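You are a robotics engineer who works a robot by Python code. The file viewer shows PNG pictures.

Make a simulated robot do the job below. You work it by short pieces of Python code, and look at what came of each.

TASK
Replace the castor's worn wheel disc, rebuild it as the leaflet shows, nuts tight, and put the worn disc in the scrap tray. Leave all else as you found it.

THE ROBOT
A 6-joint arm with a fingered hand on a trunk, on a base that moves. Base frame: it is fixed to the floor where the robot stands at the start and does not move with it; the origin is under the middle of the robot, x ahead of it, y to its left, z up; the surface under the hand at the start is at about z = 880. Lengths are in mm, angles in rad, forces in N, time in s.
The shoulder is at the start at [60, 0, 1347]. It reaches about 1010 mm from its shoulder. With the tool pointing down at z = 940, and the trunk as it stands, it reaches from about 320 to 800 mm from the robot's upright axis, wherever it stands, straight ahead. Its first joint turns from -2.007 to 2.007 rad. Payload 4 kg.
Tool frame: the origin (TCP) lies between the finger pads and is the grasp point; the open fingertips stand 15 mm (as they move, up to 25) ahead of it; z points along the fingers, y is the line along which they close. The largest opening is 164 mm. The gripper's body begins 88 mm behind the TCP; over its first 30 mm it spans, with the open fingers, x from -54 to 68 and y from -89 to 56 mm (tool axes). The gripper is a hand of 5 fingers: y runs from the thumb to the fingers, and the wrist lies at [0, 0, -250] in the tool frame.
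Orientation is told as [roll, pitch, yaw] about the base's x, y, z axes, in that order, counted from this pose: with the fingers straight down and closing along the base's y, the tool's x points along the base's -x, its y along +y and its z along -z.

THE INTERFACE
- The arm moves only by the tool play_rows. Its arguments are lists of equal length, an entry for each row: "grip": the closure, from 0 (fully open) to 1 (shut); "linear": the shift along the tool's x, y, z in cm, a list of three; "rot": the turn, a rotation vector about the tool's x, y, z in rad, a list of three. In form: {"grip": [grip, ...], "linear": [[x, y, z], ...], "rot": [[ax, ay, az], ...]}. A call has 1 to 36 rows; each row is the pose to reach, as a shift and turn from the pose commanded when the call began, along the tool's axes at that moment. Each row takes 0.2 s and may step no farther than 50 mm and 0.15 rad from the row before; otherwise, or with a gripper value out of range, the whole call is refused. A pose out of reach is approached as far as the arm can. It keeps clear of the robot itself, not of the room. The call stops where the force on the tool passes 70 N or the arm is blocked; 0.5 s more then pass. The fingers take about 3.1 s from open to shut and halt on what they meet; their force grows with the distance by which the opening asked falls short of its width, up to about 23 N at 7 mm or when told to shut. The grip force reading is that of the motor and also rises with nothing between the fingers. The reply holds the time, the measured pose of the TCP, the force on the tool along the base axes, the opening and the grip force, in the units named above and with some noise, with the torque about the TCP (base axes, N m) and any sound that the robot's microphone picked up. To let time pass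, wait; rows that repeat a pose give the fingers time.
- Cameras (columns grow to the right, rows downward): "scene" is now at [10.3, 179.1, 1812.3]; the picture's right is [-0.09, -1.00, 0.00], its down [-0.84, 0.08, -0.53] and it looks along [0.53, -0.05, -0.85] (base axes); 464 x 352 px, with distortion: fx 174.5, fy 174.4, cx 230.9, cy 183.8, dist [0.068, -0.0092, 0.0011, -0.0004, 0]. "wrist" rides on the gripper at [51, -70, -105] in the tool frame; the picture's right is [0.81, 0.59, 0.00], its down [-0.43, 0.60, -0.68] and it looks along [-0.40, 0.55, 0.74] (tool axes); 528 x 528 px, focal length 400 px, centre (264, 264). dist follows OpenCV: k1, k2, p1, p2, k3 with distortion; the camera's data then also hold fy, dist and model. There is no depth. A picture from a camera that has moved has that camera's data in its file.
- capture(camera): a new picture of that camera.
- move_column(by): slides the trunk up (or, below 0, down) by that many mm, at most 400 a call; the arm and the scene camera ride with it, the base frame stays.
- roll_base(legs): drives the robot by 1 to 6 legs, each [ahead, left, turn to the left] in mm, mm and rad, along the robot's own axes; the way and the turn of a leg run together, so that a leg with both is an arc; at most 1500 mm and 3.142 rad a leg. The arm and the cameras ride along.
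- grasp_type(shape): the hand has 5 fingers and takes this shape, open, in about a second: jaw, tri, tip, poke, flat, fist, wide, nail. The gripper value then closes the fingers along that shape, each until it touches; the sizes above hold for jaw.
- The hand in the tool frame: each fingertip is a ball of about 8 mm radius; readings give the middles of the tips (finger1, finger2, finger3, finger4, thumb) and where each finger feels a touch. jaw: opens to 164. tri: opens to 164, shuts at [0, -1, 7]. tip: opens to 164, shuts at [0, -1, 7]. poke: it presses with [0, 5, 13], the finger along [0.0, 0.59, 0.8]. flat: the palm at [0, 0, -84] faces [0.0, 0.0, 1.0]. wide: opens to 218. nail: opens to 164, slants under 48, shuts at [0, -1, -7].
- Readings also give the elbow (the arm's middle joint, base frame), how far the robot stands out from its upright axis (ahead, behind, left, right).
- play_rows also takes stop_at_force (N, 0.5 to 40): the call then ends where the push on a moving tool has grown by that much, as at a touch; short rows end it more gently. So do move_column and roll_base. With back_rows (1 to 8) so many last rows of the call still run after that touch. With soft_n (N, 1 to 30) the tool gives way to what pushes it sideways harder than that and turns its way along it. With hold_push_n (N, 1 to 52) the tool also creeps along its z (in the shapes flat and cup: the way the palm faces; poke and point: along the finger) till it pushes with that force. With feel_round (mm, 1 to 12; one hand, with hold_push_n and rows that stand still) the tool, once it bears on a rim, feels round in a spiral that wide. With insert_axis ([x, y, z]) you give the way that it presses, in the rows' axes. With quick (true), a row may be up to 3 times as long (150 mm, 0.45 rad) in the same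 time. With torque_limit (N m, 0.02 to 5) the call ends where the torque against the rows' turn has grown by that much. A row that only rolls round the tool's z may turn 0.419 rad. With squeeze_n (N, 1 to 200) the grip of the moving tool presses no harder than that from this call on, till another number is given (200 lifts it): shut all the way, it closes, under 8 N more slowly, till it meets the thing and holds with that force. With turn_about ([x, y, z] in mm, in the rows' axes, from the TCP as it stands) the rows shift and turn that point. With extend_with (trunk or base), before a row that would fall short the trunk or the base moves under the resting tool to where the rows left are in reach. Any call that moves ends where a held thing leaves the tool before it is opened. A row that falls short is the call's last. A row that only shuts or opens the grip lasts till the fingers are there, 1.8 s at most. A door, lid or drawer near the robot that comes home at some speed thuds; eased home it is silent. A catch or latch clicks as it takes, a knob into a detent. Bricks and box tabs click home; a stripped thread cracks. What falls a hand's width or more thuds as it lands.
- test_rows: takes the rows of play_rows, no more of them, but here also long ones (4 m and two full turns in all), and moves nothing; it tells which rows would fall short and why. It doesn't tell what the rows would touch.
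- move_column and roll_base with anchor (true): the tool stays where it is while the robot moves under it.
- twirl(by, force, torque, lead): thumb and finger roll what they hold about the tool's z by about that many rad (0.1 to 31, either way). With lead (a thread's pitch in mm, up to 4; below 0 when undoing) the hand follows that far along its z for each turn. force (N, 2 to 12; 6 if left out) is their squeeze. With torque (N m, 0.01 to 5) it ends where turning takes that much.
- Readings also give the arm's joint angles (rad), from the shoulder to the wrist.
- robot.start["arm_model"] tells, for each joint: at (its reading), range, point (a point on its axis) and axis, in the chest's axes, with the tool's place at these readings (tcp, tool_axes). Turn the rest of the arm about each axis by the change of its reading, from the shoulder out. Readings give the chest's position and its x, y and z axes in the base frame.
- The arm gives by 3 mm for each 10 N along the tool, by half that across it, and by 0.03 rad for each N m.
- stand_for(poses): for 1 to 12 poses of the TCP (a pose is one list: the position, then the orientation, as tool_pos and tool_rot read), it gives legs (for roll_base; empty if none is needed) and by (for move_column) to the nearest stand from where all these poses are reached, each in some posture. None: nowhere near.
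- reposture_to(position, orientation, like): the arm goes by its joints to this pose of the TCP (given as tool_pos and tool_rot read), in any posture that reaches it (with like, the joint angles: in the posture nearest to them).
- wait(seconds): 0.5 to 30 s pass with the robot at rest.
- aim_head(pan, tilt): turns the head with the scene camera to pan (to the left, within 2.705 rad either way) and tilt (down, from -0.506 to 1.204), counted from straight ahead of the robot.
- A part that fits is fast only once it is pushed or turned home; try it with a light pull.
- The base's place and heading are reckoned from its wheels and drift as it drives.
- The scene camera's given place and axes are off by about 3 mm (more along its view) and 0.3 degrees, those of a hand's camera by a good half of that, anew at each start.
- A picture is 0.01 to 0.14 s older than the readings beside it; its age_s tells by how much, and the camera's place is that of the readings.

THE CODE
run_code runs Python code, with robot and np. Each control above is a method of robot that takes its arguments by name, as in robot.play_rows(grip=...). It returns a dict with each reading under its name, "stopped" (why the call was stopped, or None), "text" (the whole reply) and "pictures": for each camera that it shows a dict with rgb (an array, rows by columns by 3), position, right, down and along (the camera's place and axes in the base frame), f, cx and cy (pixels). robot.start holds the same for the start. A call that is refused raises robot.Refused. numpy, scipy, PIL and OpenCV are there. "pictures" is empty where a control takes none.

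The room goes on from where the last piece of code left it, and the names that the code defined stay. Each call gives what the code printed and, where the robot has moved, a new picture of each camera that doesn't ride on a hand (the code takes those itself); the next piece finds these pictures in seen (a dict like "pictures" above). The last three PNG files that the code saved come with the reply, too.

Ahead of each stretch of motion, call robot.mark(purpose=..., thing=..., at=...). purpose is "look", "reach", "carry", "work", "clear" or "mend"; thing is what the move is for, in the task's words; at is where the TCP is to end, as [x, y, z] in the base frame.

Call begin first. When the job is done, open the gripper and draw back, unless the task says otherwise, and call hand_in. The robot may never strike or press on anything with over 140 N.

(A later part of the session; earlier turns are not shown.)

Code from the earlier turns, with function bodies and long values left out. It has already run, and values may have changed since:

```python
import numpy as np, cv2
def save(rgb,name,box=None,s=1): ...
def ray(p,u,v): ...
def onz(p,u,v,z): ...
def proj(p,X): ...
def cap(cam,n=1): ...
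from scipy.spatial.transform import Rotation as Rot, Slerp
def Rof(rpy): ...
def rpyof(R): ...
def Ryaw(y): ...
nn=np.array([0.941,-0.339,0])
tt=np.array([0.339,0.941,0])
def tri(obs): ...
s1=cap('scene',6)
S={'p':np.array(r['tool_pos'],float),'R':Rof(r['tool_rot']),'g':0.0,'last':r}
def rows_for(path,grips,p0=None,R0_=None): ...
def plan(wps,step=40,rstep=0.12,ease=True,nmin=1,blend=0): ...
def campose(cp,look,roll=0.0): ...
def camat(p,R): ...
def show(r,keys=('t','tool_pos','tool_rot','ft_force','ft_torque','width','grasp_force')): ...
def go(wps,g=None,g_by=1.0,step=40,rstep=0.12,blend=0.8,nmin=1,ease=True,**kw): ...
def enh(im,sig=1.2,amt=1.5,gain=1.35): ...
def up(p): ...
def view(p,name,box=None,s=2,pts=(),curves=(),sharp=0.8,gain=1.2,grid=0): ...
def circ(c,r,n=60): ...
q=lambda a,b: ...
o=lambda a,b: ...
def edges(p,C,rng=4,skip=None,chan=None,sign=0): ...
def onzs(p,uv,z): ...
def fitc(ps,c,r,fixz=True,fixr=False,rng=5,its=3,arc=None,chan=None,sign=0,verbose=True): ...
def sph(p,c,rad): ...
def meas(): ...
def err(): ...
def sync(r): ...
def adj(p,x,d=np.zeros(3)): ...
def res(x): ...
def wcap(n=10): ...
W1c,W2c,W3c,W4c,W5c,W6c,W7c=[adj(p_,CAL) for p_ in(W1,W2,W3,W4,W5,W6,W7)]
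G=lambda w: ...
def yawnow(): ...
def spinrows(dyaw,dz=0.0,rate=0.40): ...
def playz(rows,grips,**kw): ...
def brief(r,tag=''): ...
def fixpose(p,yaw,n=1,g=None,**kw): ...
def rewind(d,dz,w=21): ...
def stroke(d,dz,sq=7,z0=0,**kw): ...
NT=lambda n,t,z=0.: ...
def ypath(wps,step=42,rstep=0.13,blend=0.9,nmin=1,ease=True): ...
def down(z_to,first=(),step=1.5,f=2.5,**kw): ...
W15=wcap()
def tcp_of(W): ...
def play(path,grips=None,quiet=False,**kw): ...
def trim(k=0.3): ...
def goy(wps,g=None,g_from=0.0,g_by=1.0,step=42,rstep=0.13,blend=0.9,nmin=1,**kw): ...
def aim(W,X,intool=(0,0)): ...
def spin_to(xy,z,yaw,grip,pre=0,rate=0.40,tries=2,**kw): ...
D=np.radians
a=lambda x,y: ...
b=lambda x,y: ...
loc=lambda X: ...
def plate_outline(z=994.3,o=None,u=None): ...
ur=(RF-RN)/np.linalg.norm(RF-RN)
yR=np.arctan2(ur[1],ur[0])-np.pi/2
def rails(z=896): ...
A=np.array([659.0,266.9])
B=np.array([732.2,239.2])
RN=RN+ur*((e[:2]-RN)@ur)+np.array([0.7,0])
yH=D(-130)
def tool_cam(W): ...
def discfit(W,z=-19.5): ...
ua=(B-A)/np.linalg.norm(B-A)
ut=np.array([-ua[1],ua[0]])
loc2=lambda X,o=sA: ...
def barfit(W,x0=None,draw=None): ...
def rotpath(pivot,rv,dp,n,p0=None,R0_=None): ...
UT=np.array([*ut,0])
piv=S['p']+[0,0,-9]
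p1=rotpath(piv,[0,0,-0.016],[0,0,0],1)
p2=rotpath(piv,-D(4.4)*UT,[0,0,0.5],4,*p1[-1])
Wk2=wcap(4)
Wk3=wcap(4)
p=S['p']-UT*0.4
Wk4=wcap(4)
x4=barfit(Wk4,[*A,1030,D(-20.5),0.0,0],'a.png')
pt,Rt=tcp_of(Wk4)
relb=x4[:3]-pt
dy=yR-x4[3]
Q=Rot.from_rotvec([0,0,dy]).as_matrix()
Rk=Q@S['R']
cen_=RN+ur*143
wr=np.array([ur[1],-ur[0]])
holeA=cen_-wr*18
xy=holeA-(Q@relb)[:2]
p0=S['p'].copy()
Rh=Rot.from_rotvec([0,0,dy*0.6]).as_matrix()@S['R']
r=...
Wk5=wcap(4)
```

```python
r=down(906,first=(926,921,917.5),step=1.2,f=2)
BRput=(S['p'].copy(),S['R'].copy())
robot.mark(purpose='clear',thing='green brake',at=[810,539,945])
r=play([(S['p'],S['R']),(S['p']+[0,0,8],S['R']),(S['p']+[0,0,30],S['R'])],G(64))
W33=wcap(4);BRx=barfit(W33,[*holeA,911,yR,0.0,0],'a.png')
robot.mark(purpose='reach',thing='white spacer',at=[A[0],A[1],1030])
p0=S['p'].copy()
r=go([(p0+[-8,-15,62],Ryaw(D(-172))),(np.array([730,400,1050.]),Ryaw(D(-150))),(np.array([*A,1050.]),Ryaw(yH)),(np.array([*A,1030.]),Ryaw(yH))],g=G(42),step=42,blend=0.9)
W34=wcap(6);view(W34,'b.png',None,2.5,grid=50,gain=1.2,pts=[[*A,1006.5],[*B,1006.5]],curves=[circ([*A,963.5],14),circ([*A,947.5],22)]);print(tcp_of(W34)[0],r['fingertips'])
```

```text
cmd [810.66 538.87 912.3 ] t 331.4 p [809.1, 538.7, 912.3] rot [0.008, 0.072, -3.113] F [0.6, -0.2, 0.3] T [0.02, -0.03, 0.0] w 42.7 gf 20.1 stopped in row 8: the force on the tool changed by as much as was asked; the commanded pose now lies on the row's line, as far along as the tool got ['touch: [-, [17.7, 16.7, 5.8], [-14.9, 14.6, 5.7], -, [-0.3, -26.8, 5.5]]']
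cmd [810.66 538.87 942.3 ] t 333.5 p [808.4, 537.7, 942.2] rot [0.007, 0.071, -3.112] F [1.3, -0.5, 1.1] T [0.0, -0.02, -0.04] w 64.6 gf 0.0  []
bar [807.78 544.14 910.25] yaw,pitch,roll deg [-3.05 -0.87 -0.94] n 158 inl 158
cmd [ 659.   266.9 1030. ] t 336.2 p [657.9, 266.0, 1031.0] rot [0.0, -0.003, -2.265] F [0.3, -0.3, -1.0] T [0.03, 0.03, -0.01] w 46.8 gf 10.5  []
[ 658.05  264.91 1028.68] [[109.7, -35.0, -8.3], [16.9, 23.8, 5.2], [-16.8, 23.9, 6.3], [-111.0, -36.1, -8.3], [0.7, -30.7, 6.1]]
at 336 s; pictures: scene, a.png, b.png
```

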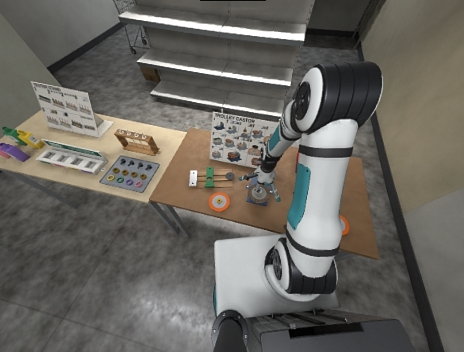

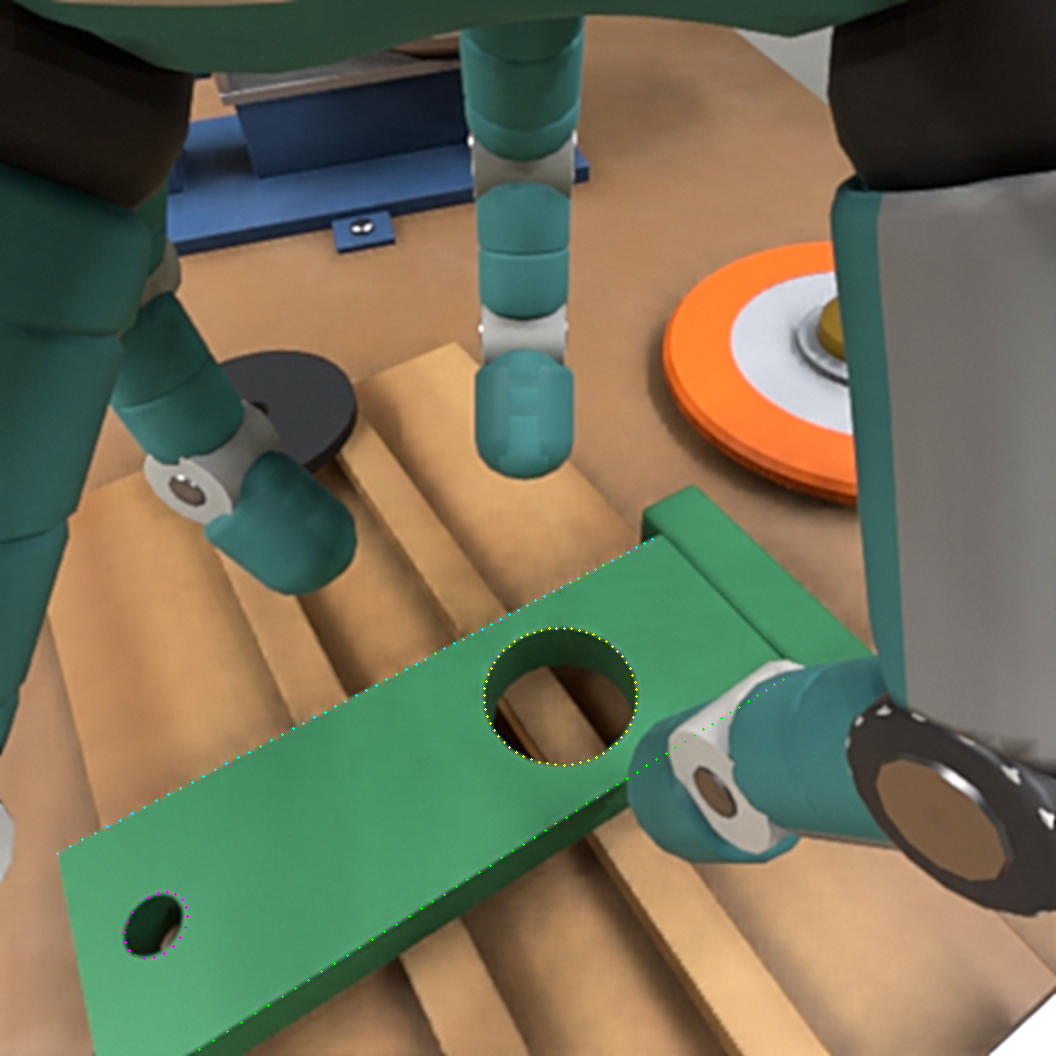

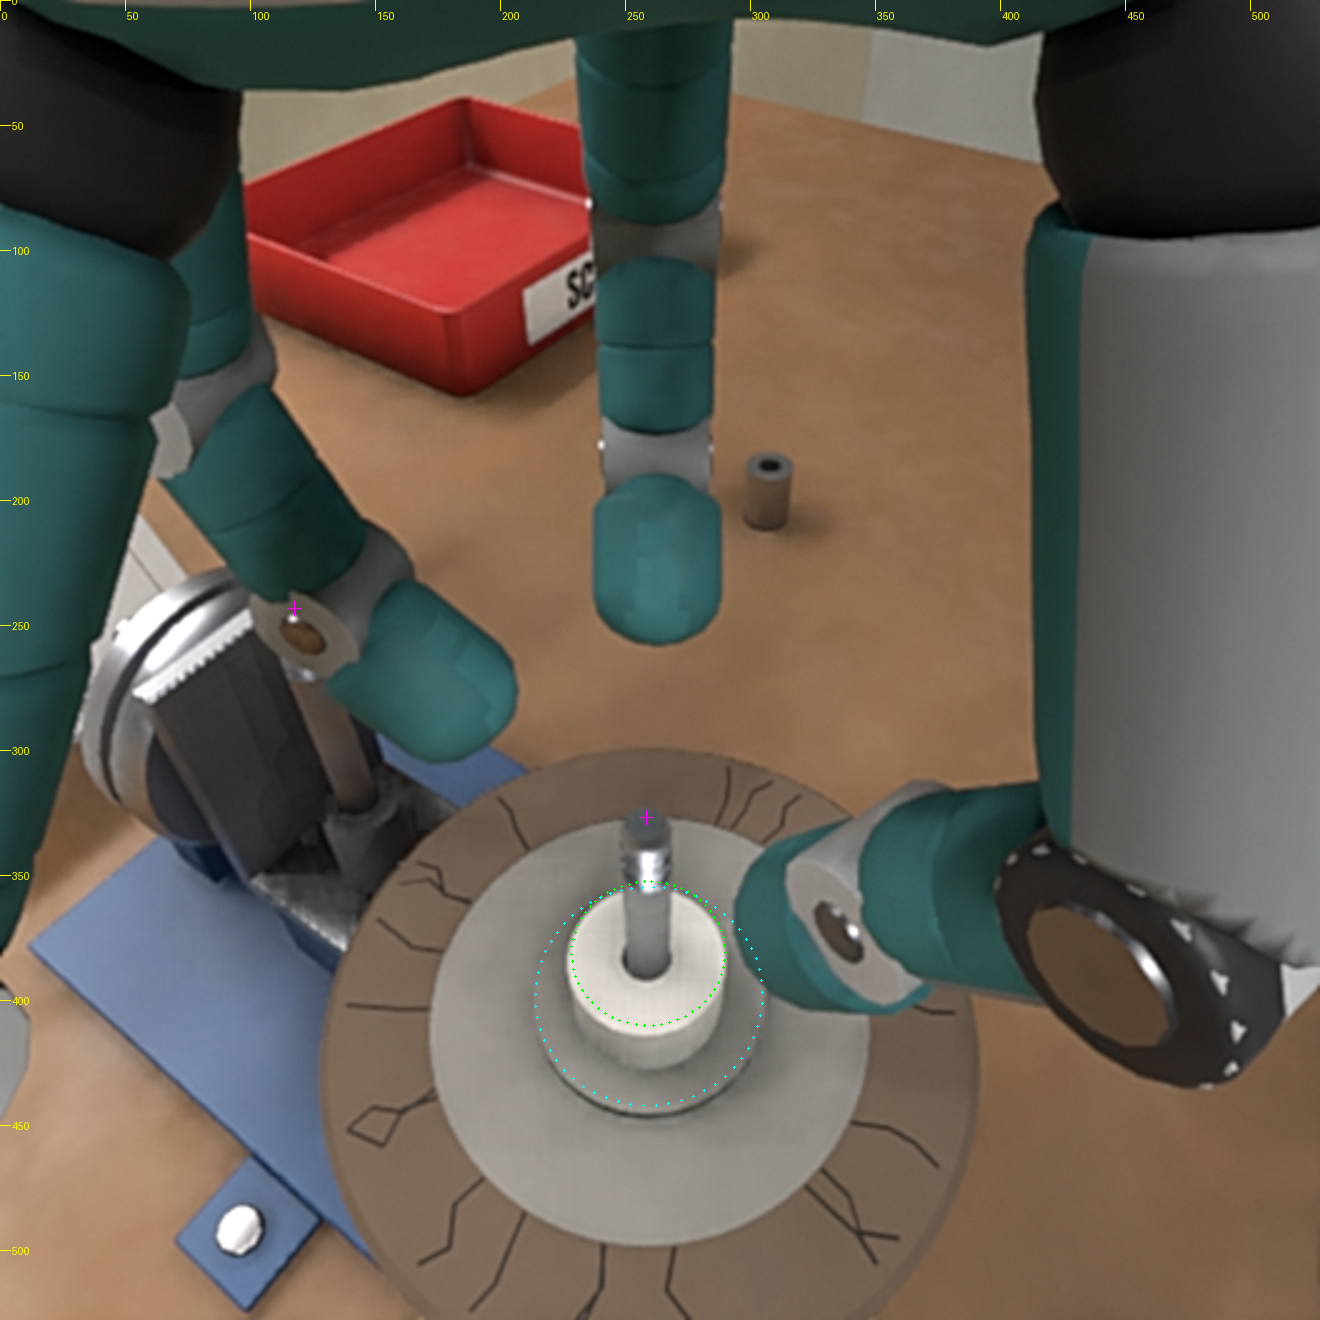

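```python
sA=onz(W34,258.6,329.5,1006.5);c,rr=fitc([W34],[*sA[:2],963.5],14.2,rng=3,chan=(1,1,1),sign=-1,arc=[(60,160),(-160,-60)]);print(sA)
xy=aim(W34,sA,(0,0));print(xy)
r=play([(np.array([*xy,z]),S['R']) for z in (1022,1012,1002,992,982,974,969,966)],G(41),stop_at_force=2.5)
assert not r['stopped']
r=playz([(0,0)]*2,[1.0]*2,squeeze_n=6);brief(r);print(r['fingertips'])
Ww0=wcap(4)
WSs=NT(688,255)
robot.mark(purpose='carry',thing='white spacer',at=[WSs[0],WSs[1],898])
r=play([(S['p']+[0,0,dz],S['R']) for dz in (1.5,4,9,16,24,32,40,48,56,63,70)],1.0,stop_at_force=5);print(r['fingertips'])
Ww1=wcap(4);view(Ww1,'a.png',None,2,grid=50,gain=1.2)
```

```text
circle [658.89 268.58 963.5 ] r 14.37 n 67 inl 67 med 0.03
[ 658.68  267.91 1006.5 ]
[659.64 269.9 ]
cmd [659.64 269.9  966.  ] t 339.1 p [658.1, 267.5, 967.8] rot [0.0, -0.003, -2.265] F [-0.5, 0.5, 0.3] T [0.0, 0.01, -0.03] w 41.2 gf 0.1  []
 t 341.1 p [657.8, 267.5, 967.8] rot [0.0, -0.003, -2.265] F [-1.1, -0.1, 0.3] T [0.02, -0.02, -0.02] w 23.4 gf 6.3  ['touch: [-, [7.6, 11.7, 6.3], [-7.1, 12.6, 5.9], -, [0.2, -11.2, 5.8]]']
[[97.4, -32.1, 2.3], [12.1, 16.1, 6.2], [-11.9, 16.8, 6.7], [-97.8, -31.8, 0.3], [-0.2, -17.0, 5.6]]
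cmd [ 659.64  269.9  1036.  ] t 344.5 p [658.7, 269.7, 1037.2] rot [0.0, -0.003, -2.265] F [-0.4, 0.4, -0.4] T [0.04, 0.0, 0.01] w 24.0 gf 5.4  ['touch: [-, [7.7, 12.2, 6.0], [-7.6, 12.6, 6.3], -, [0.5, -11.8, 5.9]]']
[[95.0, -31.7, 3.8], [11.2, 16.9, 6.1], [-11.9, 16.8, 6.7], [-91.7, -29.0, 5.8], [-0.2, -17.0, 5.6]]
at 344 s; pictures: scene, a.png
```

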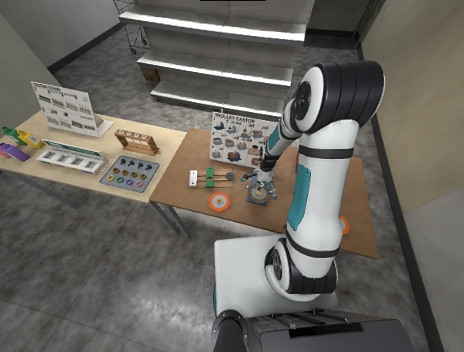

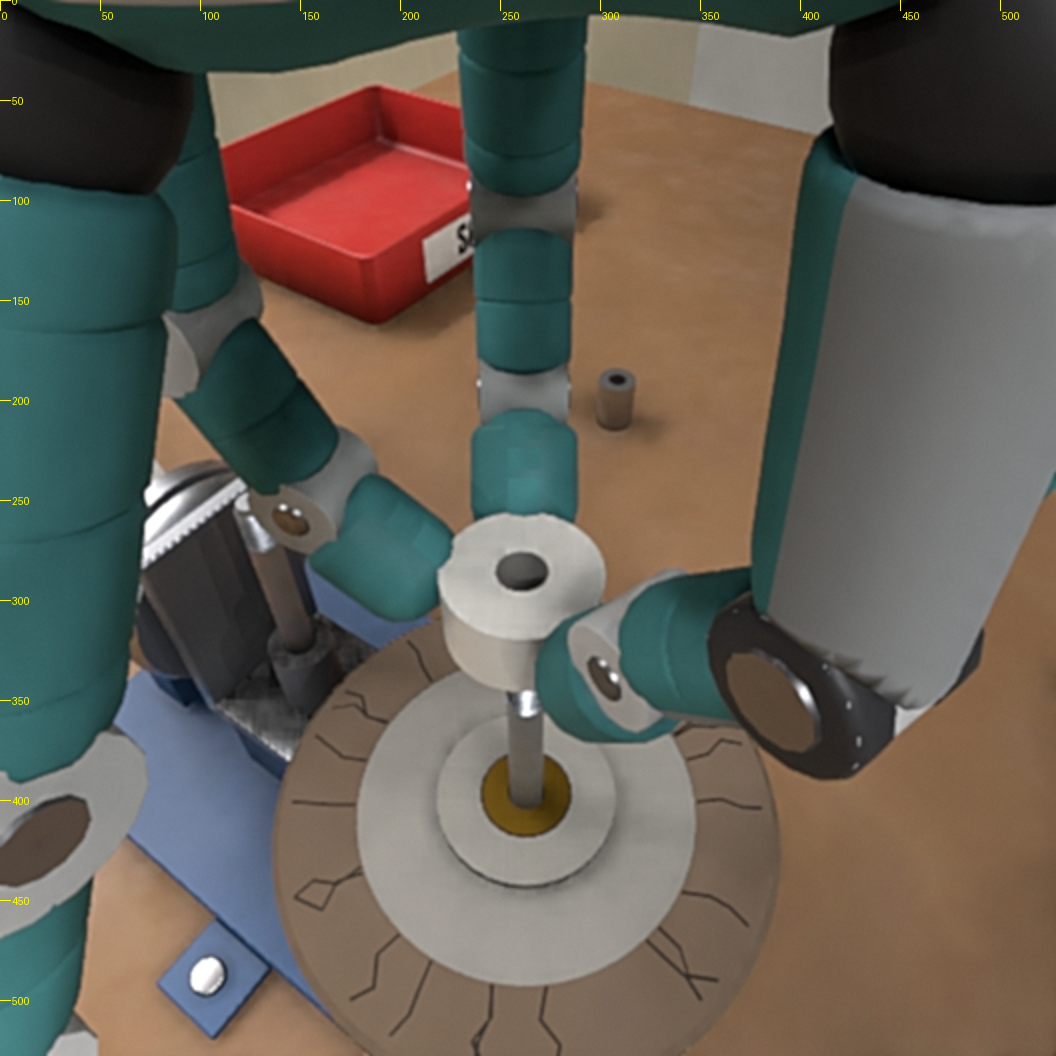

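```python
p0=S['p'].copy()
r=goy([(p0+NT(15,-45,8),yH),(NT(660,300,1035),yH),(WSs+[0,0,985],yH),(WSs+[0,0,915],yH)])
assert not r['stopped']
r=down(892,first=(909,905,902.5),step=1.2,f=2)
WSput=(S['p'].copy(),S['R'].copy())
robot.mark(purpose='clear',thing='white spacer',at=[WSs[0],WSs[1],930])
r=playz([(0,0),(-0.8,0),(-2.8,0)],[G(41)]*3);brief(r)
W35=wcap(4);view(W35,'a.png',None,2,grid=50,gain=1.1,curves=[circ(WSs+[0,0,896],14.3)])
print(fitc([Ww1],[*A,944.4],62,rng=8,chan=(1,1,1),sign=1))
```

```text
cmd [733.85   6.72 915.  ] t 347.5 p [734.1, 7.4, 916.0] rot [-0.002, -0.003, -2.265] F [0.6, 0.5, -0.1] T [0.04, 0.0, 0.02] w 23.1 gf 5.7  ['touch: [-, [8.2, 10.7, 4.7], [-7.0, 12.2, 6.5], -, [0.6, -11.8, 6.3]]']
cmd [733.85   6.72 897.3 ] t 350.3 p [733.9, 7.2, 897.3] rot [-0.002, -0.003, -2.265] F [-0.7, -0.2, 1.4] T [0.02, 0.0, -0.01] w 22.6 gf 6.0 stopped in row 11: the force on the tool changed by as much as was asked; the commanded pose now lies on the row's line, as far along as the tool got ['touch: [-, [8.0, 11.7, 6.0], [-8.2, 12.2, 5.5], -, [0.0, -10.7, 6.1]]']
 t 352.4 p [733.9, 6.7, 924.8] rot [0.0, -0.003, -2.265] F [0.2, 0.4, -0.5] T [-0.04, 0.01, 0.02] w 40.6 gf 0.1  []
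circle [658.06 267.43 944.4 ] r 63.23 n 55 inl 41 med 0.11
(array([658.06, 267.43, 944.4 ]), np.float64(63.23410436363264))
at 352 s; pictures: scene, a.png
```

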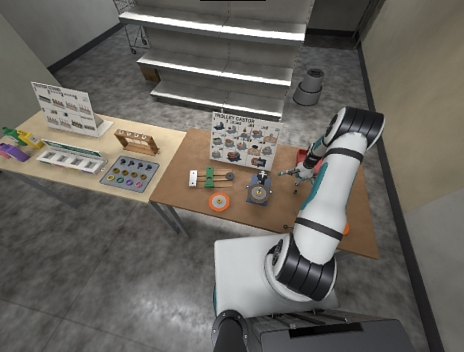

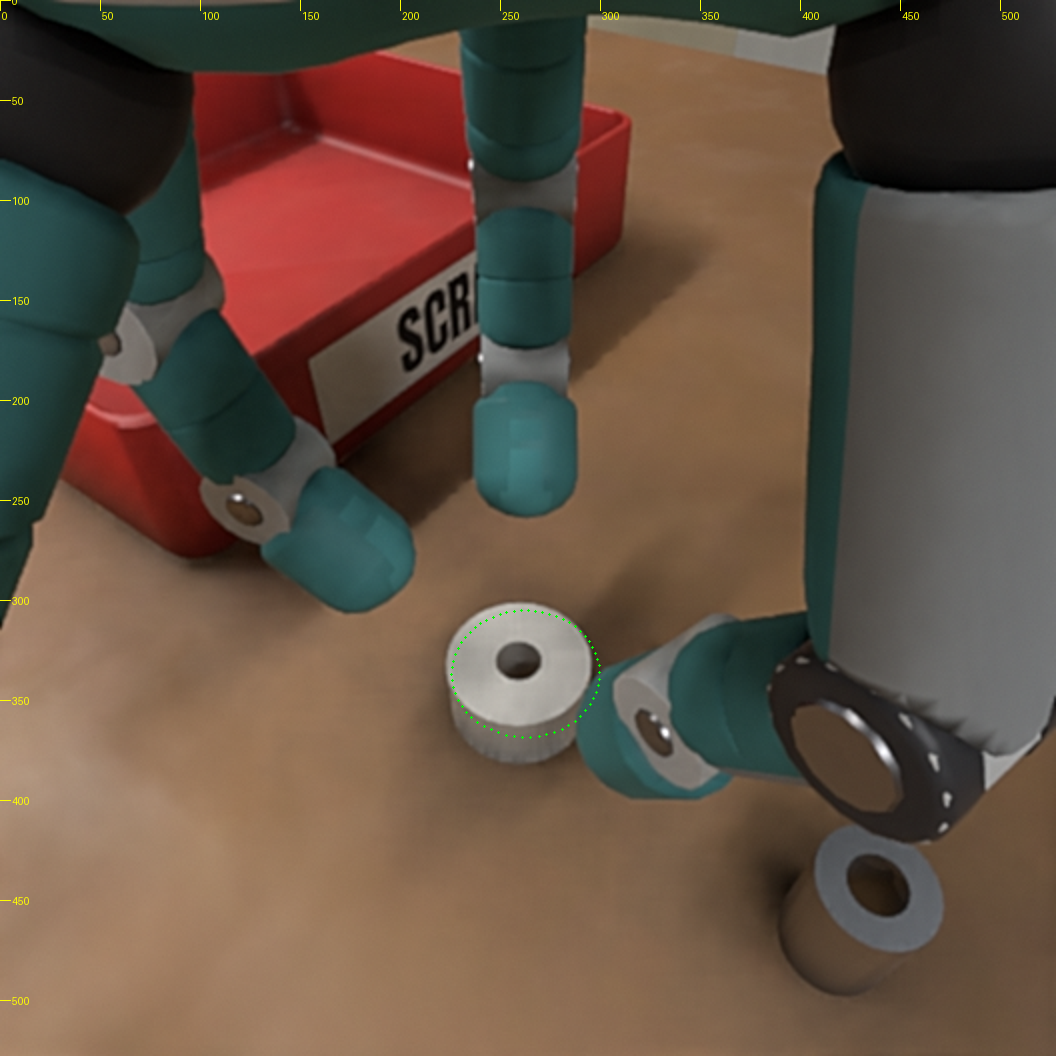

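```python
NL=tri([(W3c,868/2.5,411/2.5),(W34,452/2.5,314/2.5),(W35,122/2,423/2)]);print(NL)
FR=tri([(W3c,1031/2.5,208/2.5),(W34,465/2.5,99/2.5),(W15,320/2,79/2)]);print(FR)
zt=NL[0][2]
T=np.array([NL[0],onz(W35,627/2,117/2,zt),onz(W3c,1031/2.5,208/2.5,zt),onz(W3c,740/2.5,249/2.5,zt)]);print(T,T@nn,T@tt)
print('scene',[onz(s1,u,v,zt) for u,v in ()])
print('bottom NL',onz(W34,465/2.5,394/2.5,880),'inner floor FR',onz(W34,470/2.5,168/2.5,883),onz(W35,290/2,125/2,883))
TC=T.mean(0);print(TC,np.linalg.norm(TC[:2]-[182.5,300]))
for yaw in (-110,):
    for z in (900,960):
        print(robot.test_rows(**rows_for([(np.array([TC[0],TC[1],z]),Ryaw(D(yaw)))],[0.2]))['text'])
```

```text
(array([818.27,  -9.43, 925.31]), [array([-0.4,  0.9]), array([-1.7, -2.9]), array([5.1, 4.1])])
(array([ 906.6 , -250.45,  923.42]), [array([-0.3,  2. ]), array([ 0.2, -1.7]), array([-1. , -0.5])])
[[ 818.27   -9.43  925.31]
 [ 749.74 -192.05  925.31]
 [ 908.41 -252.64  925.31]
 [ 979.66  -75.36  925.31]] [773.19 770.61 940.45 947.4 ] [268.53  73.44  70.22 261.19]
scene []
bottom NL [819.63 -14.8  880.  ] inner floor FR [ 908.24 -246.64  883.  ] [ 913.53 -258.45  883.  ]
[ 864.02 -132.37  925.31] 807.1004229909236
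would fall short: row 1 (row 1: the arm is stretched; short by 22.0 mm and 0.035 rad; the last pose is in reach with the trunk moved by -150.0 mm; with extend_with the robot looks for a place from which the rows are in reach)
fingertips at the last pose, as now bent (base frame): [[868.0, -14.0, 910.0], [891.0, -125.0, 893.0], [880.0, -157.0, 893.0], [792.0, -226.0, 910.0], [838.0, -123.0, 892.0]]
would fall short: row 1 (row 1: the arm is stretched; short by 9.0 mm and 0.017 rad; the last pose is in reach with the trunk moved by -50.0 mm; with extend_with the robot looks for a place from which the rows are in reach)
fingertips at the last pose, as now bent (base frame): [[868.0, -14.0, 970.0], [891.0, -125.0, 953.0], [880.0, -157.0, 953.0], [792.0, -226.0, 970.0], [838.0, -123.0, 952.0]]
at 352 s; pictures: scene
```

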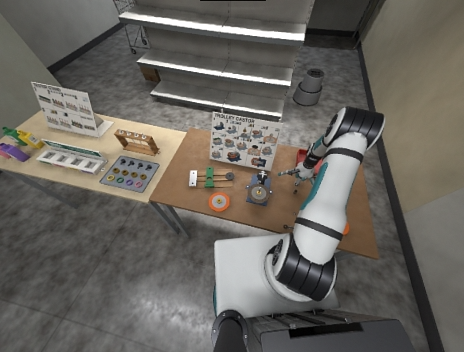

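```python
yW=D(-110.3)
robot.mark(purpose='reach',thing='worn wheel disc',at=[A[0],A[1],1030])
p0=S['p'].copy()
path=ypath([(p0+[-5,5,75],yH),(NT(600,360,1048),yW-0.1),(np.array([*A,1048.]),yW),(np.array([*A,1030.]),yW)])
r=play(path,[S['g']]*2+[0.0]*(len(path)-2))
r=robot.grasp_type(shape='jaw');S['g']=0;S['last']=r;brief(r)
W36=wcap(6);view(W36,'b.png',None,2.5,grid=50,gain=1.2,pts=[[*A,1006.5],[*B,1006.5]],curves=[circ([*A,944.4],63.5)]);print(tcp_of(W36)[0],r['fingertips'])
```

```text
cmd [ 659.   266.9 1030. ] t 355.5 p [659.0, 265.1, 1029.1] rot [-0.002, -0.002, -1.925] F [-0.9, -0.4, -0.7] T [0.01, -0.02, 0.0] w 163.5 gf 0.0  []
 t 356.4 p [659.1, 265.1, 1029.1] rot [0.0, -0.002, -1.925] F [0.8, 0.1, 0.5] T [-0.04, 0.04, 0.01] w 163.6 gf 0.2  []
[ 658.74  265.19 1029.68] [[87.2, -27.2, 7.6], [52.9, 72.6, 6.7], [-53.1, 72.3, 6.0], [-86.1, -27.7, 6.3], [1.0, -90.4, 7.3]]
at 356 s; pictures: scene, b.png
```

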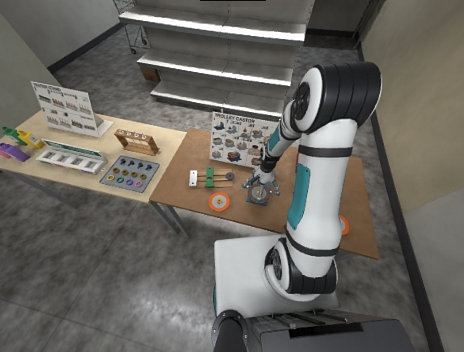

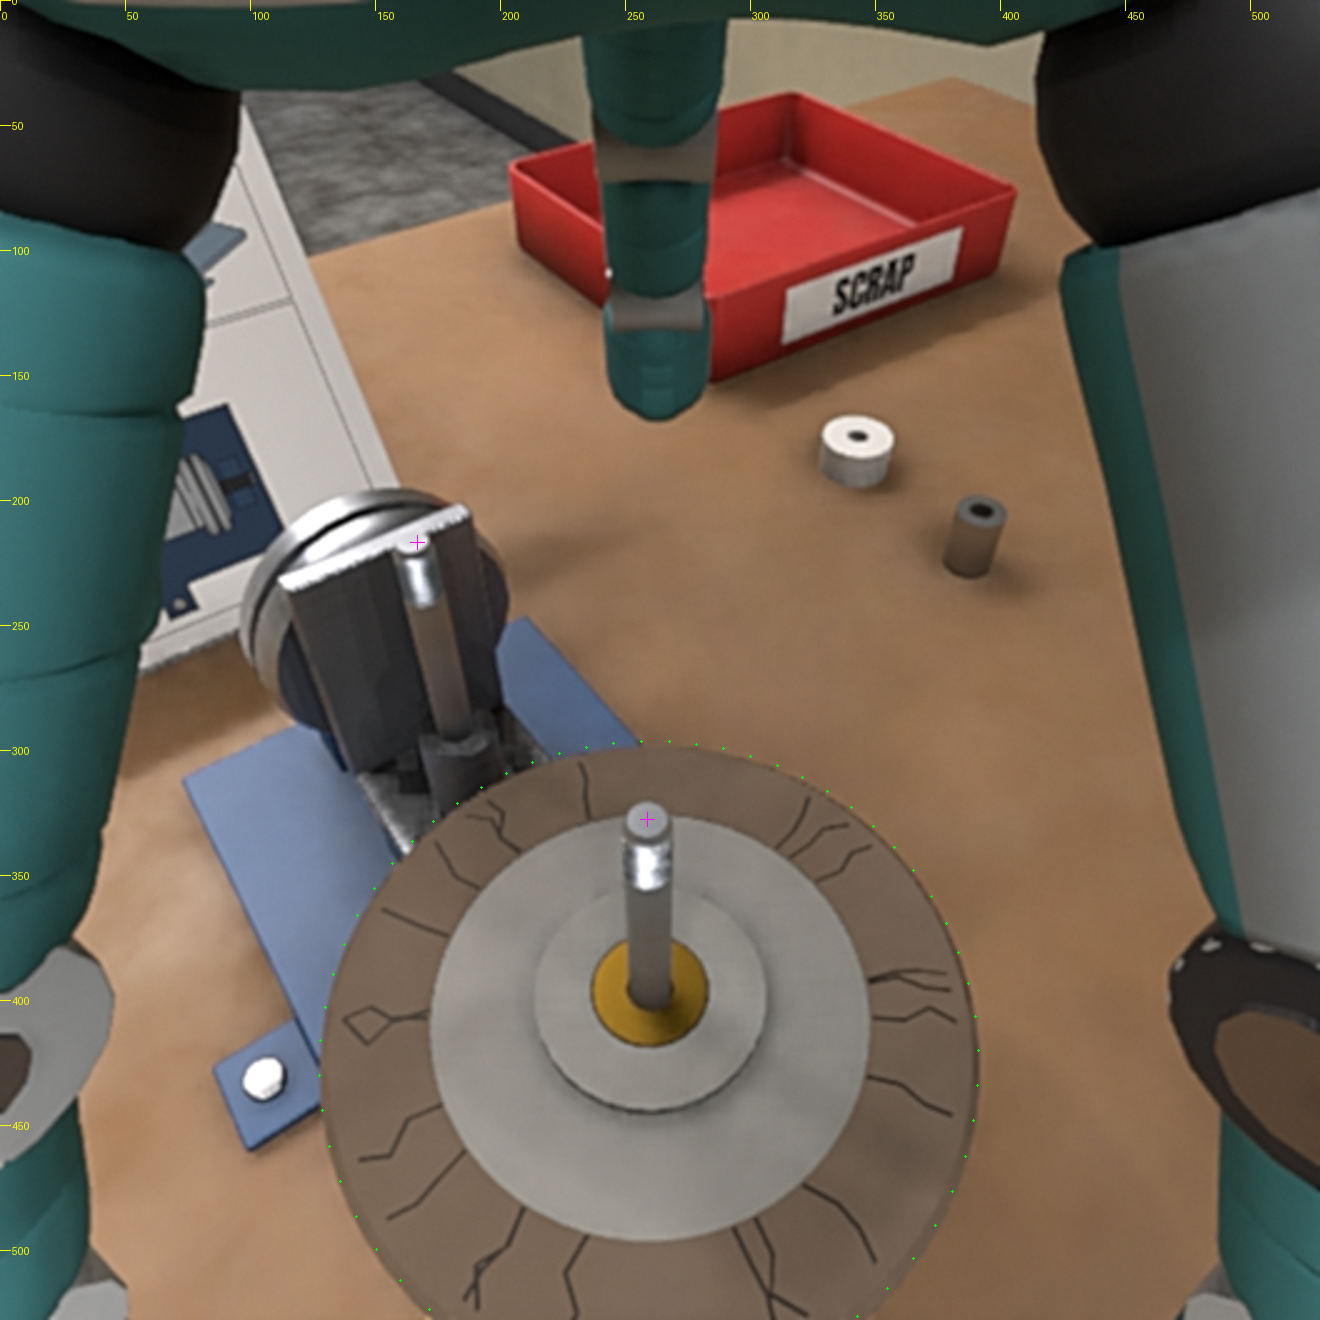

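```python
sA=onz(W36,258.8,327.8,1006.5);c,rr=fitc([W36],[*sA[:2],944.4],42.9,fixz=False,fixr=True,rng=4,chan=(0,0,1),sign=-1);print(sA)
xy=aim(W36,sA,(0,0));print(xy)
robot.mark(purpose='reach',thing='worn wheel disc',at=[xy[0],xy[1],947])
r=play([(np.array([*xy,z]),S['R']) for z in (1020,1005,990,975,962,953,949.5,947.6)],G(146),stop_at_force=2.5)
assert not r['stopped']
r=playz([(0,0)]*2,[1.0]*2,squeeze_n=12);brief(r);print(r['fingertips'])
Wd0=wcap(4);discfit2=lambda W,z=-3: fitc([tool_cam(W)],[0,0,z],42.9,fixz=False,fixr=True,rng=10,chan=(0,0,1),sign=-1,its=4)
discfit2(Wd0)
robot.mark(purpose='carry',thing='worn wheel disc',at=[xy[0],xy[1],972])
r=play([(S['p']+[0,0,dz],S['R']) for dz in (1.5,4,7,11,15,20,25)],1.0,stop_at_force=10);print(r['fingertips'])
Wd1=wcap(4);discfit2(Wd1);view(Wd0,'a.png',None,2,grid=50,gain=1.2);view(Wd1,'b.png',None,2,grid=50,gain=1.2)
```

```text
circle [658.89 266.86 943.74] r 42.90 n 117 inl 116 med 0.07
[ 659.06  266.99 1006.5 ]
[659.32 268.7 ]
cmd [659.32 268.7  947.6 ] t 360.2 p [658.0, 266.8, 947.9] rot [-0.002, -0.002, -1.925] F [0.0, -0.9, 0.1] T [0.0, 0.04, 0.01] w 144.6 gf 0.1  []
 t 362.6 p [658.1, 266.5, 947.8] rot [0.0, -0.002, -1.925] F [1.4, -0.7, 0.1] T [-0.01, 0.01, -0.01] w 117.3 gf 11.8  ['touch: [[58.9, -19.2, 7.0], [36.0, 49.2, 6.5], [-36.2, 48.4, 6.5], [-57.8, -19.7, 7.4], [1.6, -63.8, 6.0]]']
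[[64.3, -20.8, 5.6], [38.9, 53.0, 7.7], [-39.4, 52.6, 6.2], [-64.1, -21.2, 7.2], [-0.1, -68.3, 6.6]]
circle [-0.12 -0.93 -0.36] r 42.90 n 114 inl 114 med 0.11
cmd [659.32 268.7  972.6 ] t 364.4 p [657.4, 268.2, 970.9] rot [-0.002, -0.002, -1.925] F [0.4, -0.2, -0.5] T [0.02, -0.04, 0.02] w 117.3 gf 11.6  ['touch: [[59.7, -19.8, 6.8], [35.4, 49.0, 7.3], [-36.2, 48.3, 5.9], [-57.7, -20.1, 6.6], [1.6, -64.7, 6.1]]']
[[64.0, -20.8, 7.0], [38.9, 53.0, 7.7], [-39.4, 52.6, 6.2], [-64.1, -21.2, 7.2], [-0.1, -68.3, 6.6]]
circle [-0.13 -1.07 -0.46] r 42.90 n 119 inl 115 med 0.07
at 364 s; pictures: scene, a.png, b.png
```

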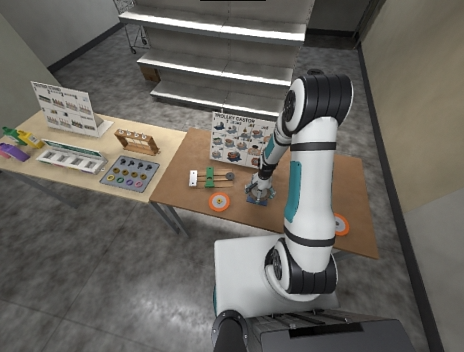

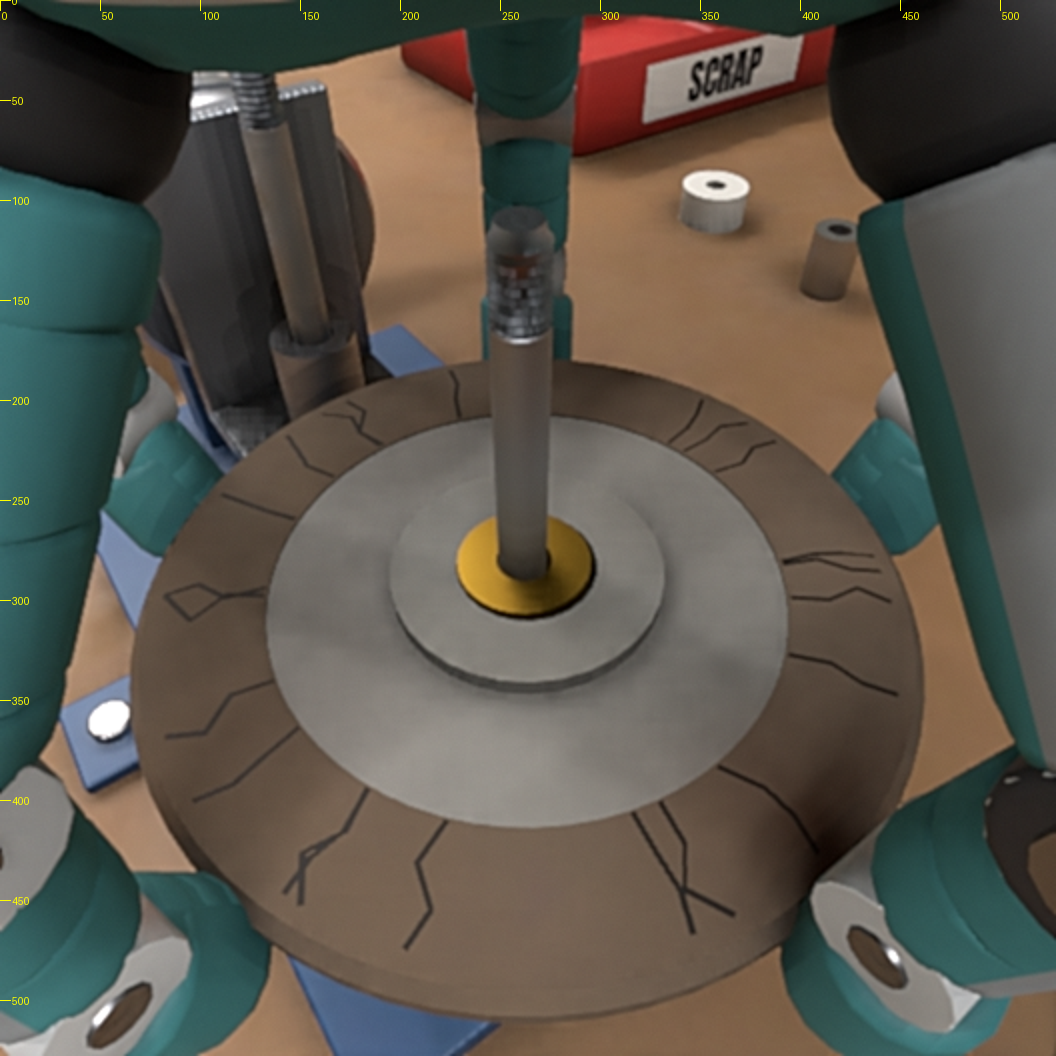

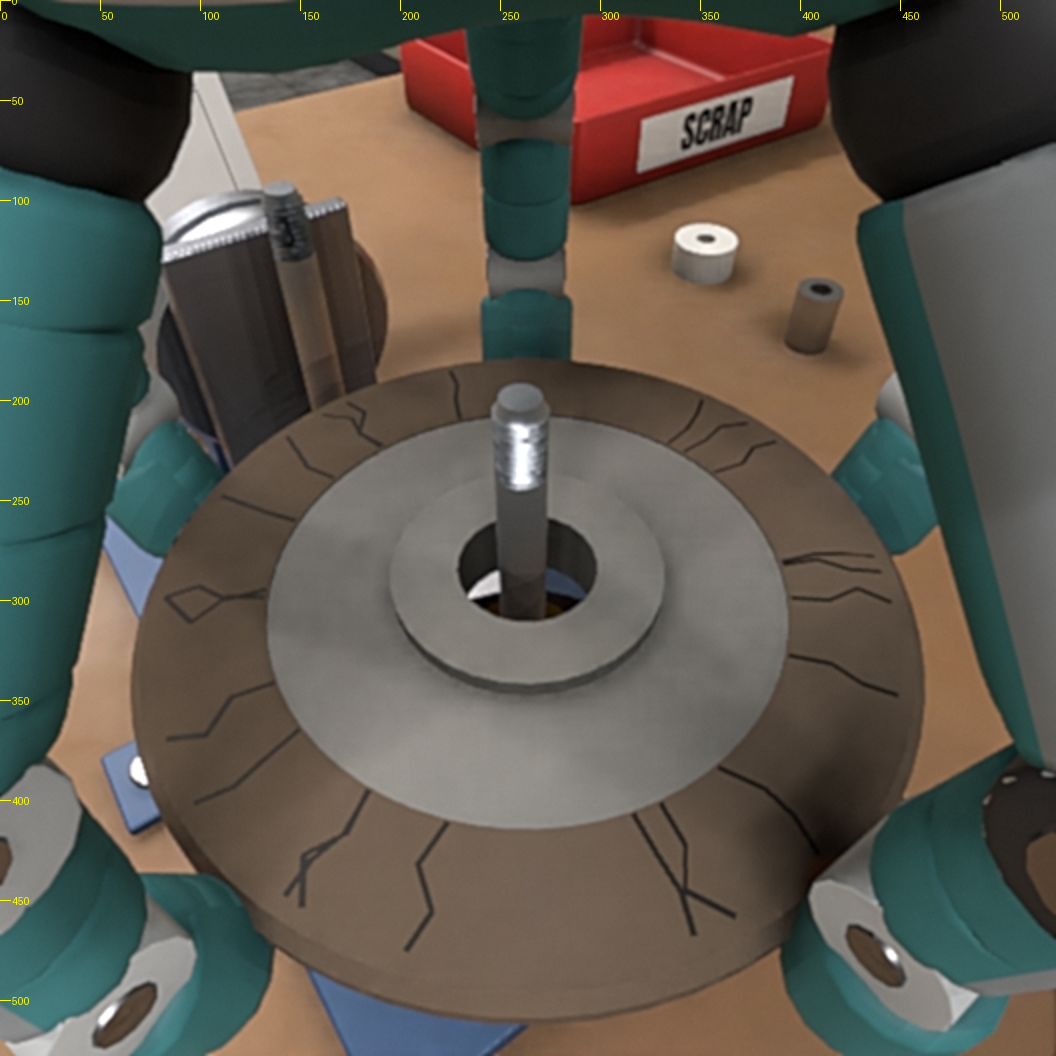

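```python
TCp=NT(862,172);print(TCp)
robot.mark(purpose='carry',thing='worn wheel disc',at=[TCp[0],TCp[1],900])
p0=S['p'].copy()
r=goy([(np.array([p0[0],p0[1],1042.]),yW),(np.array([p0[0]+20,p0[1]-60,1046.]),yW)],step=22,blend=0.5)
assert not r['stopped']
c0=np.array(r['chest position']);pm0=meas()[0]
r=robot.roll_base(legs=[[20,-45,0]]);S['last']=r;print(r['text'])
c1=np.array(r['chest position']);print(c1-c0,meas()[0]-pm0)
```

```text
[ 869.45 -130.37    0.  ]
cmd [ 679.32  208.7  1046.  ] t 366.5 p [678.0, 208.9, 1046.9] rot [-0.002, -0.001, -1.925] F [0.2, 0.1, -1.4] T [0.0, 0.03, -0.01] w 117.1 gf 11.8  ['touch: [[58.5, -20.6, 7.4], [36.2, 49.5, 7.4], [-36.0, 47.9, 6.4], [-58.3, -20.0, 7.0], [0.5, -63.9, 6.5]]']
t: 367.9
tool_pos: [698.7, 163.1, 1045.7]
tool_rot: [-0.002, -0.002, -1.925]
ft_force: [-0.4, 0.6, -0.7]
ft_torque: [0.01, 0.02, -0.02]
width: 117.4
grasp_force: 12.4
shape: jaw
fingertips: [[64.0, -20.8, 7.0], [38.1, 52.6, 7.0], [-38.5, 51.8, 6.9], [-62.8, -21.4, 7.0], [-0.1, -68.3, 6.6]]
touch: [[60.0, -20.3, 6.7], [36.0, 49.0, 7.2], [-35.5, 48.4, 7.1], [-58.7, -20.1, 7.1], [0.4, -63.7, 6.2]]
joint angles: [0.202, 0.536, 0.0, 2.098, -0.003, 0.51, 0.154]
elbow: [471.1, 211.8, 1631.5]
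trunk travel left (down, up): [-875.0, 115.0]
robot x, y, heading: [200.5, 255.7, -0.002]
stands out: [585.0, 326.0, 308.0, 308.0]
chest position: [203.9, 252.8, 1346.9]
chest axes: [[1.0, -0.001, -0.0017], [0.001, 1.0, -0.0001], [0.0017, 0.0001, 1.0]]
head pan, tilt: [-0.094, 1.012]
[ 21.4 -46.7  -0.7] [ 20.7 -45.8  -1.2]
at 368 s; pictures: scene
```

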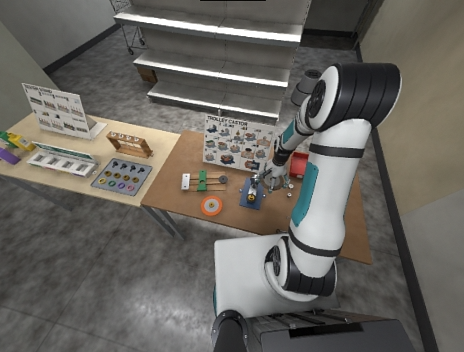

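```python
S['p']=S['p']+[20.8,-46.2,0]
r=goy([(NT(760,260,1040),yW),(TCp+[0,0,1010],yW),(TCp+[0,0,968],yW)],step=40)
assert not r['stopped']
Wt=wcap(4)
def rect(n0,n1,t0,t1,z):
    c=[(n0,t0),(n1,t0),(n1,t1),(n0,t1)];return np.array([NT(a0+(a1-a0)*s,b0+(b1-b0)*s,z) for (a0,b0),(a1,b1) in zip(c,c[1:]+c[:1]) for s in np.linspace(0,1,40)])
view(Wt,'a.png',None,2.5,grid=50,gain=1.2,curves=[rect(770,946,70,266,925)])
```

```text
cmd [ 869.45 -130.37  968.  ] t 371.1 p [867.4, -129.4, 966.9] rot [-0.002, -0.001, -1.925] F [-0.6, 0.4, -0.2] T [0.03, 0.02, 0.02] w 117.3 gf 12.0  ['touch: [[59.5, -20.1, 6.3], [35.7, 49.1, 6.7], [-36.5, 48.2, 7.3], [-57.9, -19.9, 6.9], [1.2, -64.9, 6.3]]']
at 371 s; pictures: scene, a.png
```

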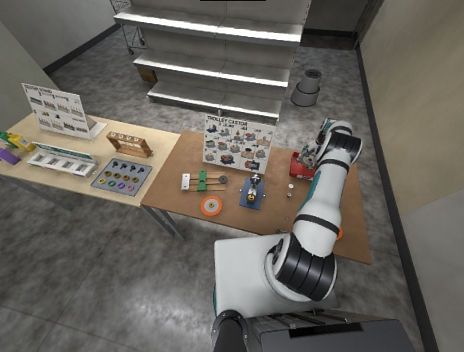

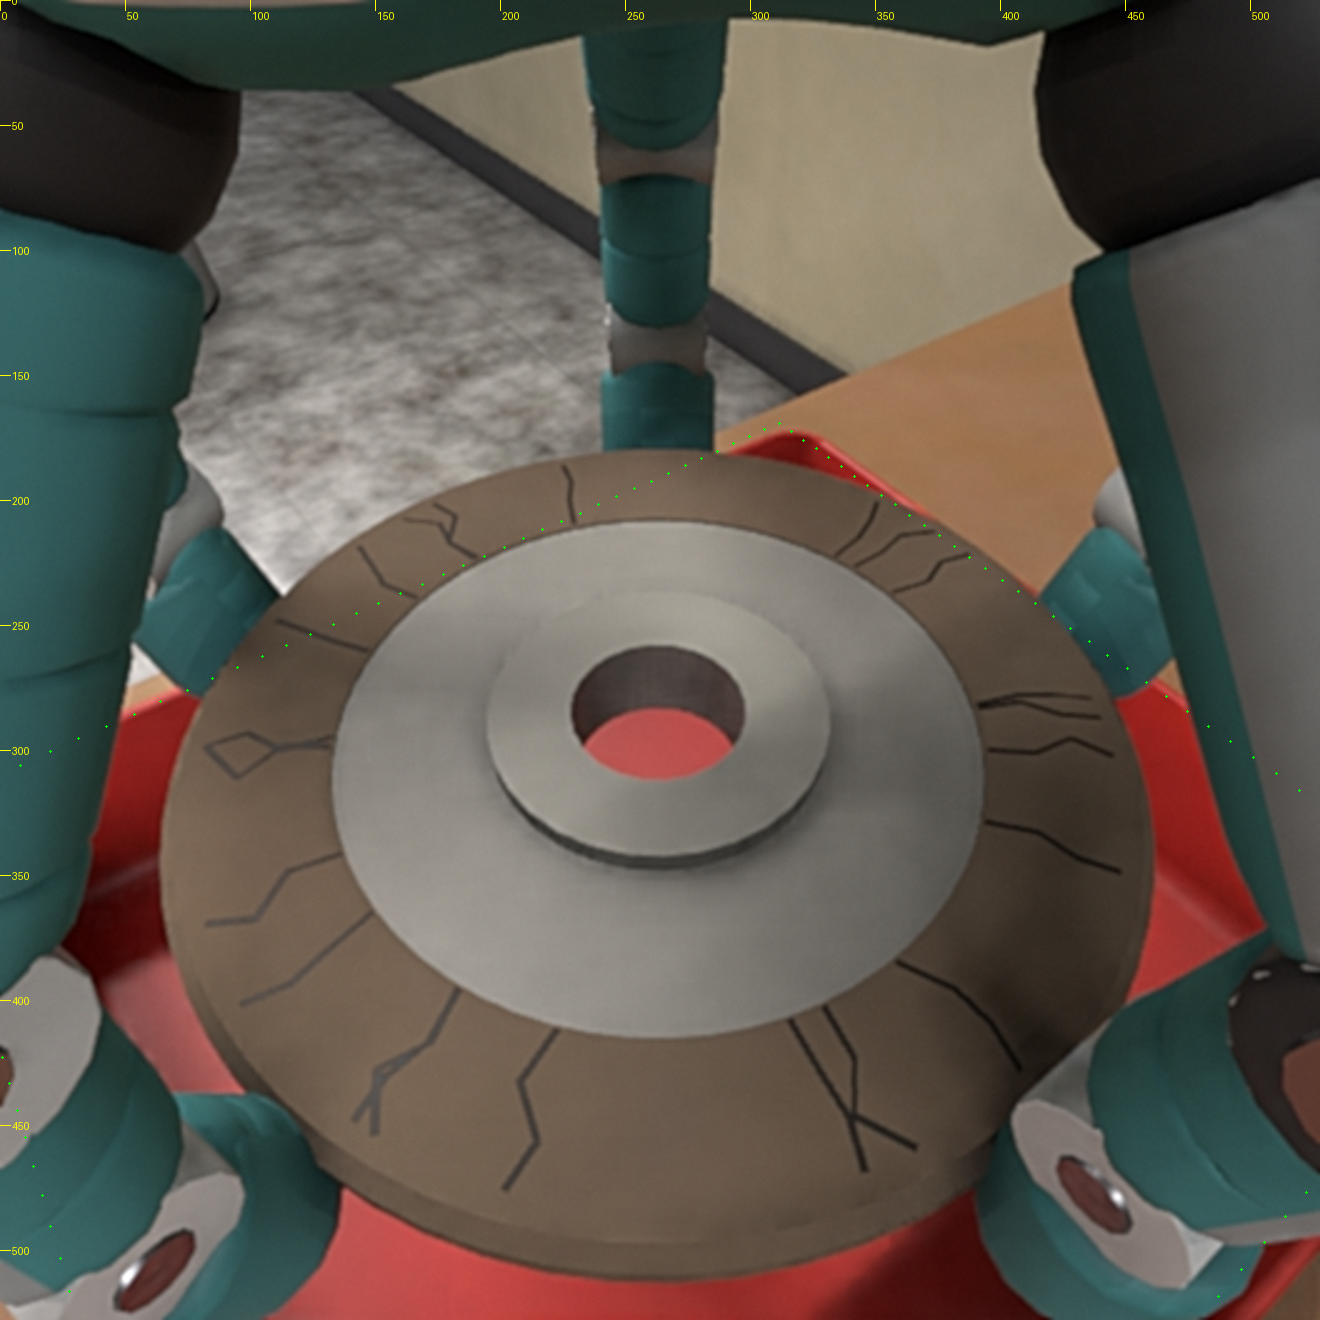

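```python
xy=S['p'][:2]+nn[:2]*2-tt[:2]*3
r=play([(np.array([*xy,z]),S['R']) for z in (958,946,934,922,913,907,904,902.5,901,899.5,898,896.5,895)],1.0,stop_at_force=2.5)
print(r['text'])
Wt2=wcap(4);view(Wt2,'a.png',None,2,grid=50,gain=1.2)
```

```text
cmd [ 870.31 -133.87  899.8 ] t 375.3 p [869.4, -132.7, 899.8] rot [-0.002, -0.001, -1.925] F [0.1, 0.0, -1.2] T [0.02, -0.03, 0.0] w 117.0 gf 12.2 stopped in row 12: the force on the tool changed by as much as was asked; the commanded pose now lies on the row's line, as far along as the tool got ['touch: [[59.3, -21.1, 7.1], [35.7, 48.4, 6.4], [-34.8, 47.8, 5.9], [-57.9, -19.5, 6.6], [1.0, -63.9, 6.0]]']
t: 375.3
tool_pos: [869.4, -132.7, 899.8]
tool_rot: [-0.002, -0.001, -1.925]
ft_force: [0.1, 0.0, -1.2]
ft_torque: [0.02, -0.03, 0.0]
width: 117.0
grasp_force: 12.2
shape: jaw
fingertips: [[64.7, -22.4, 6.8], [39.6, 53.9, 7.4], [-38.6, 52.3, 5.8], [-62.8, -21.4, 7.0], [-0.1, -68.3, 6.6]]
touch: [[59.3, -21.1, 7.1], [35.7, 48.4, 6.4], [-34.8, 47.8, 5.9], [-57.9, -19.5, 6.6], [1.0, -63.9, 6.0]]
joint angles: [0.565, 1.499, 0.0, 0.632, -0.002, 1.009, -0.213]
elbow: [562.2, 62.2, 1334.1]
joints allow a turn about the tool's z of: [3.142, -2.793]
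trunk travel left (down, up): [-875.0, 115.0]
robot x, y, heading: [200.5, 255.7, -0.002]
stands out: [756.0, 326.0, 308.0, 465.0]
chest position: [205.7, 252.1, 1346.6]
chest axes: [[1.0, -0.0009, -0.0022], [0.0009, 1.0, 0.0008], [0.0022, -0.0008, 1.0]]
head pan, tilt: [-0.094, 1.012]
stopped in row 12: the force on the tool changed by as much as was asked; the commanded pose now lies on the row's line, as far along as the tool got
at 375 s; pictures: scene, a.png
```

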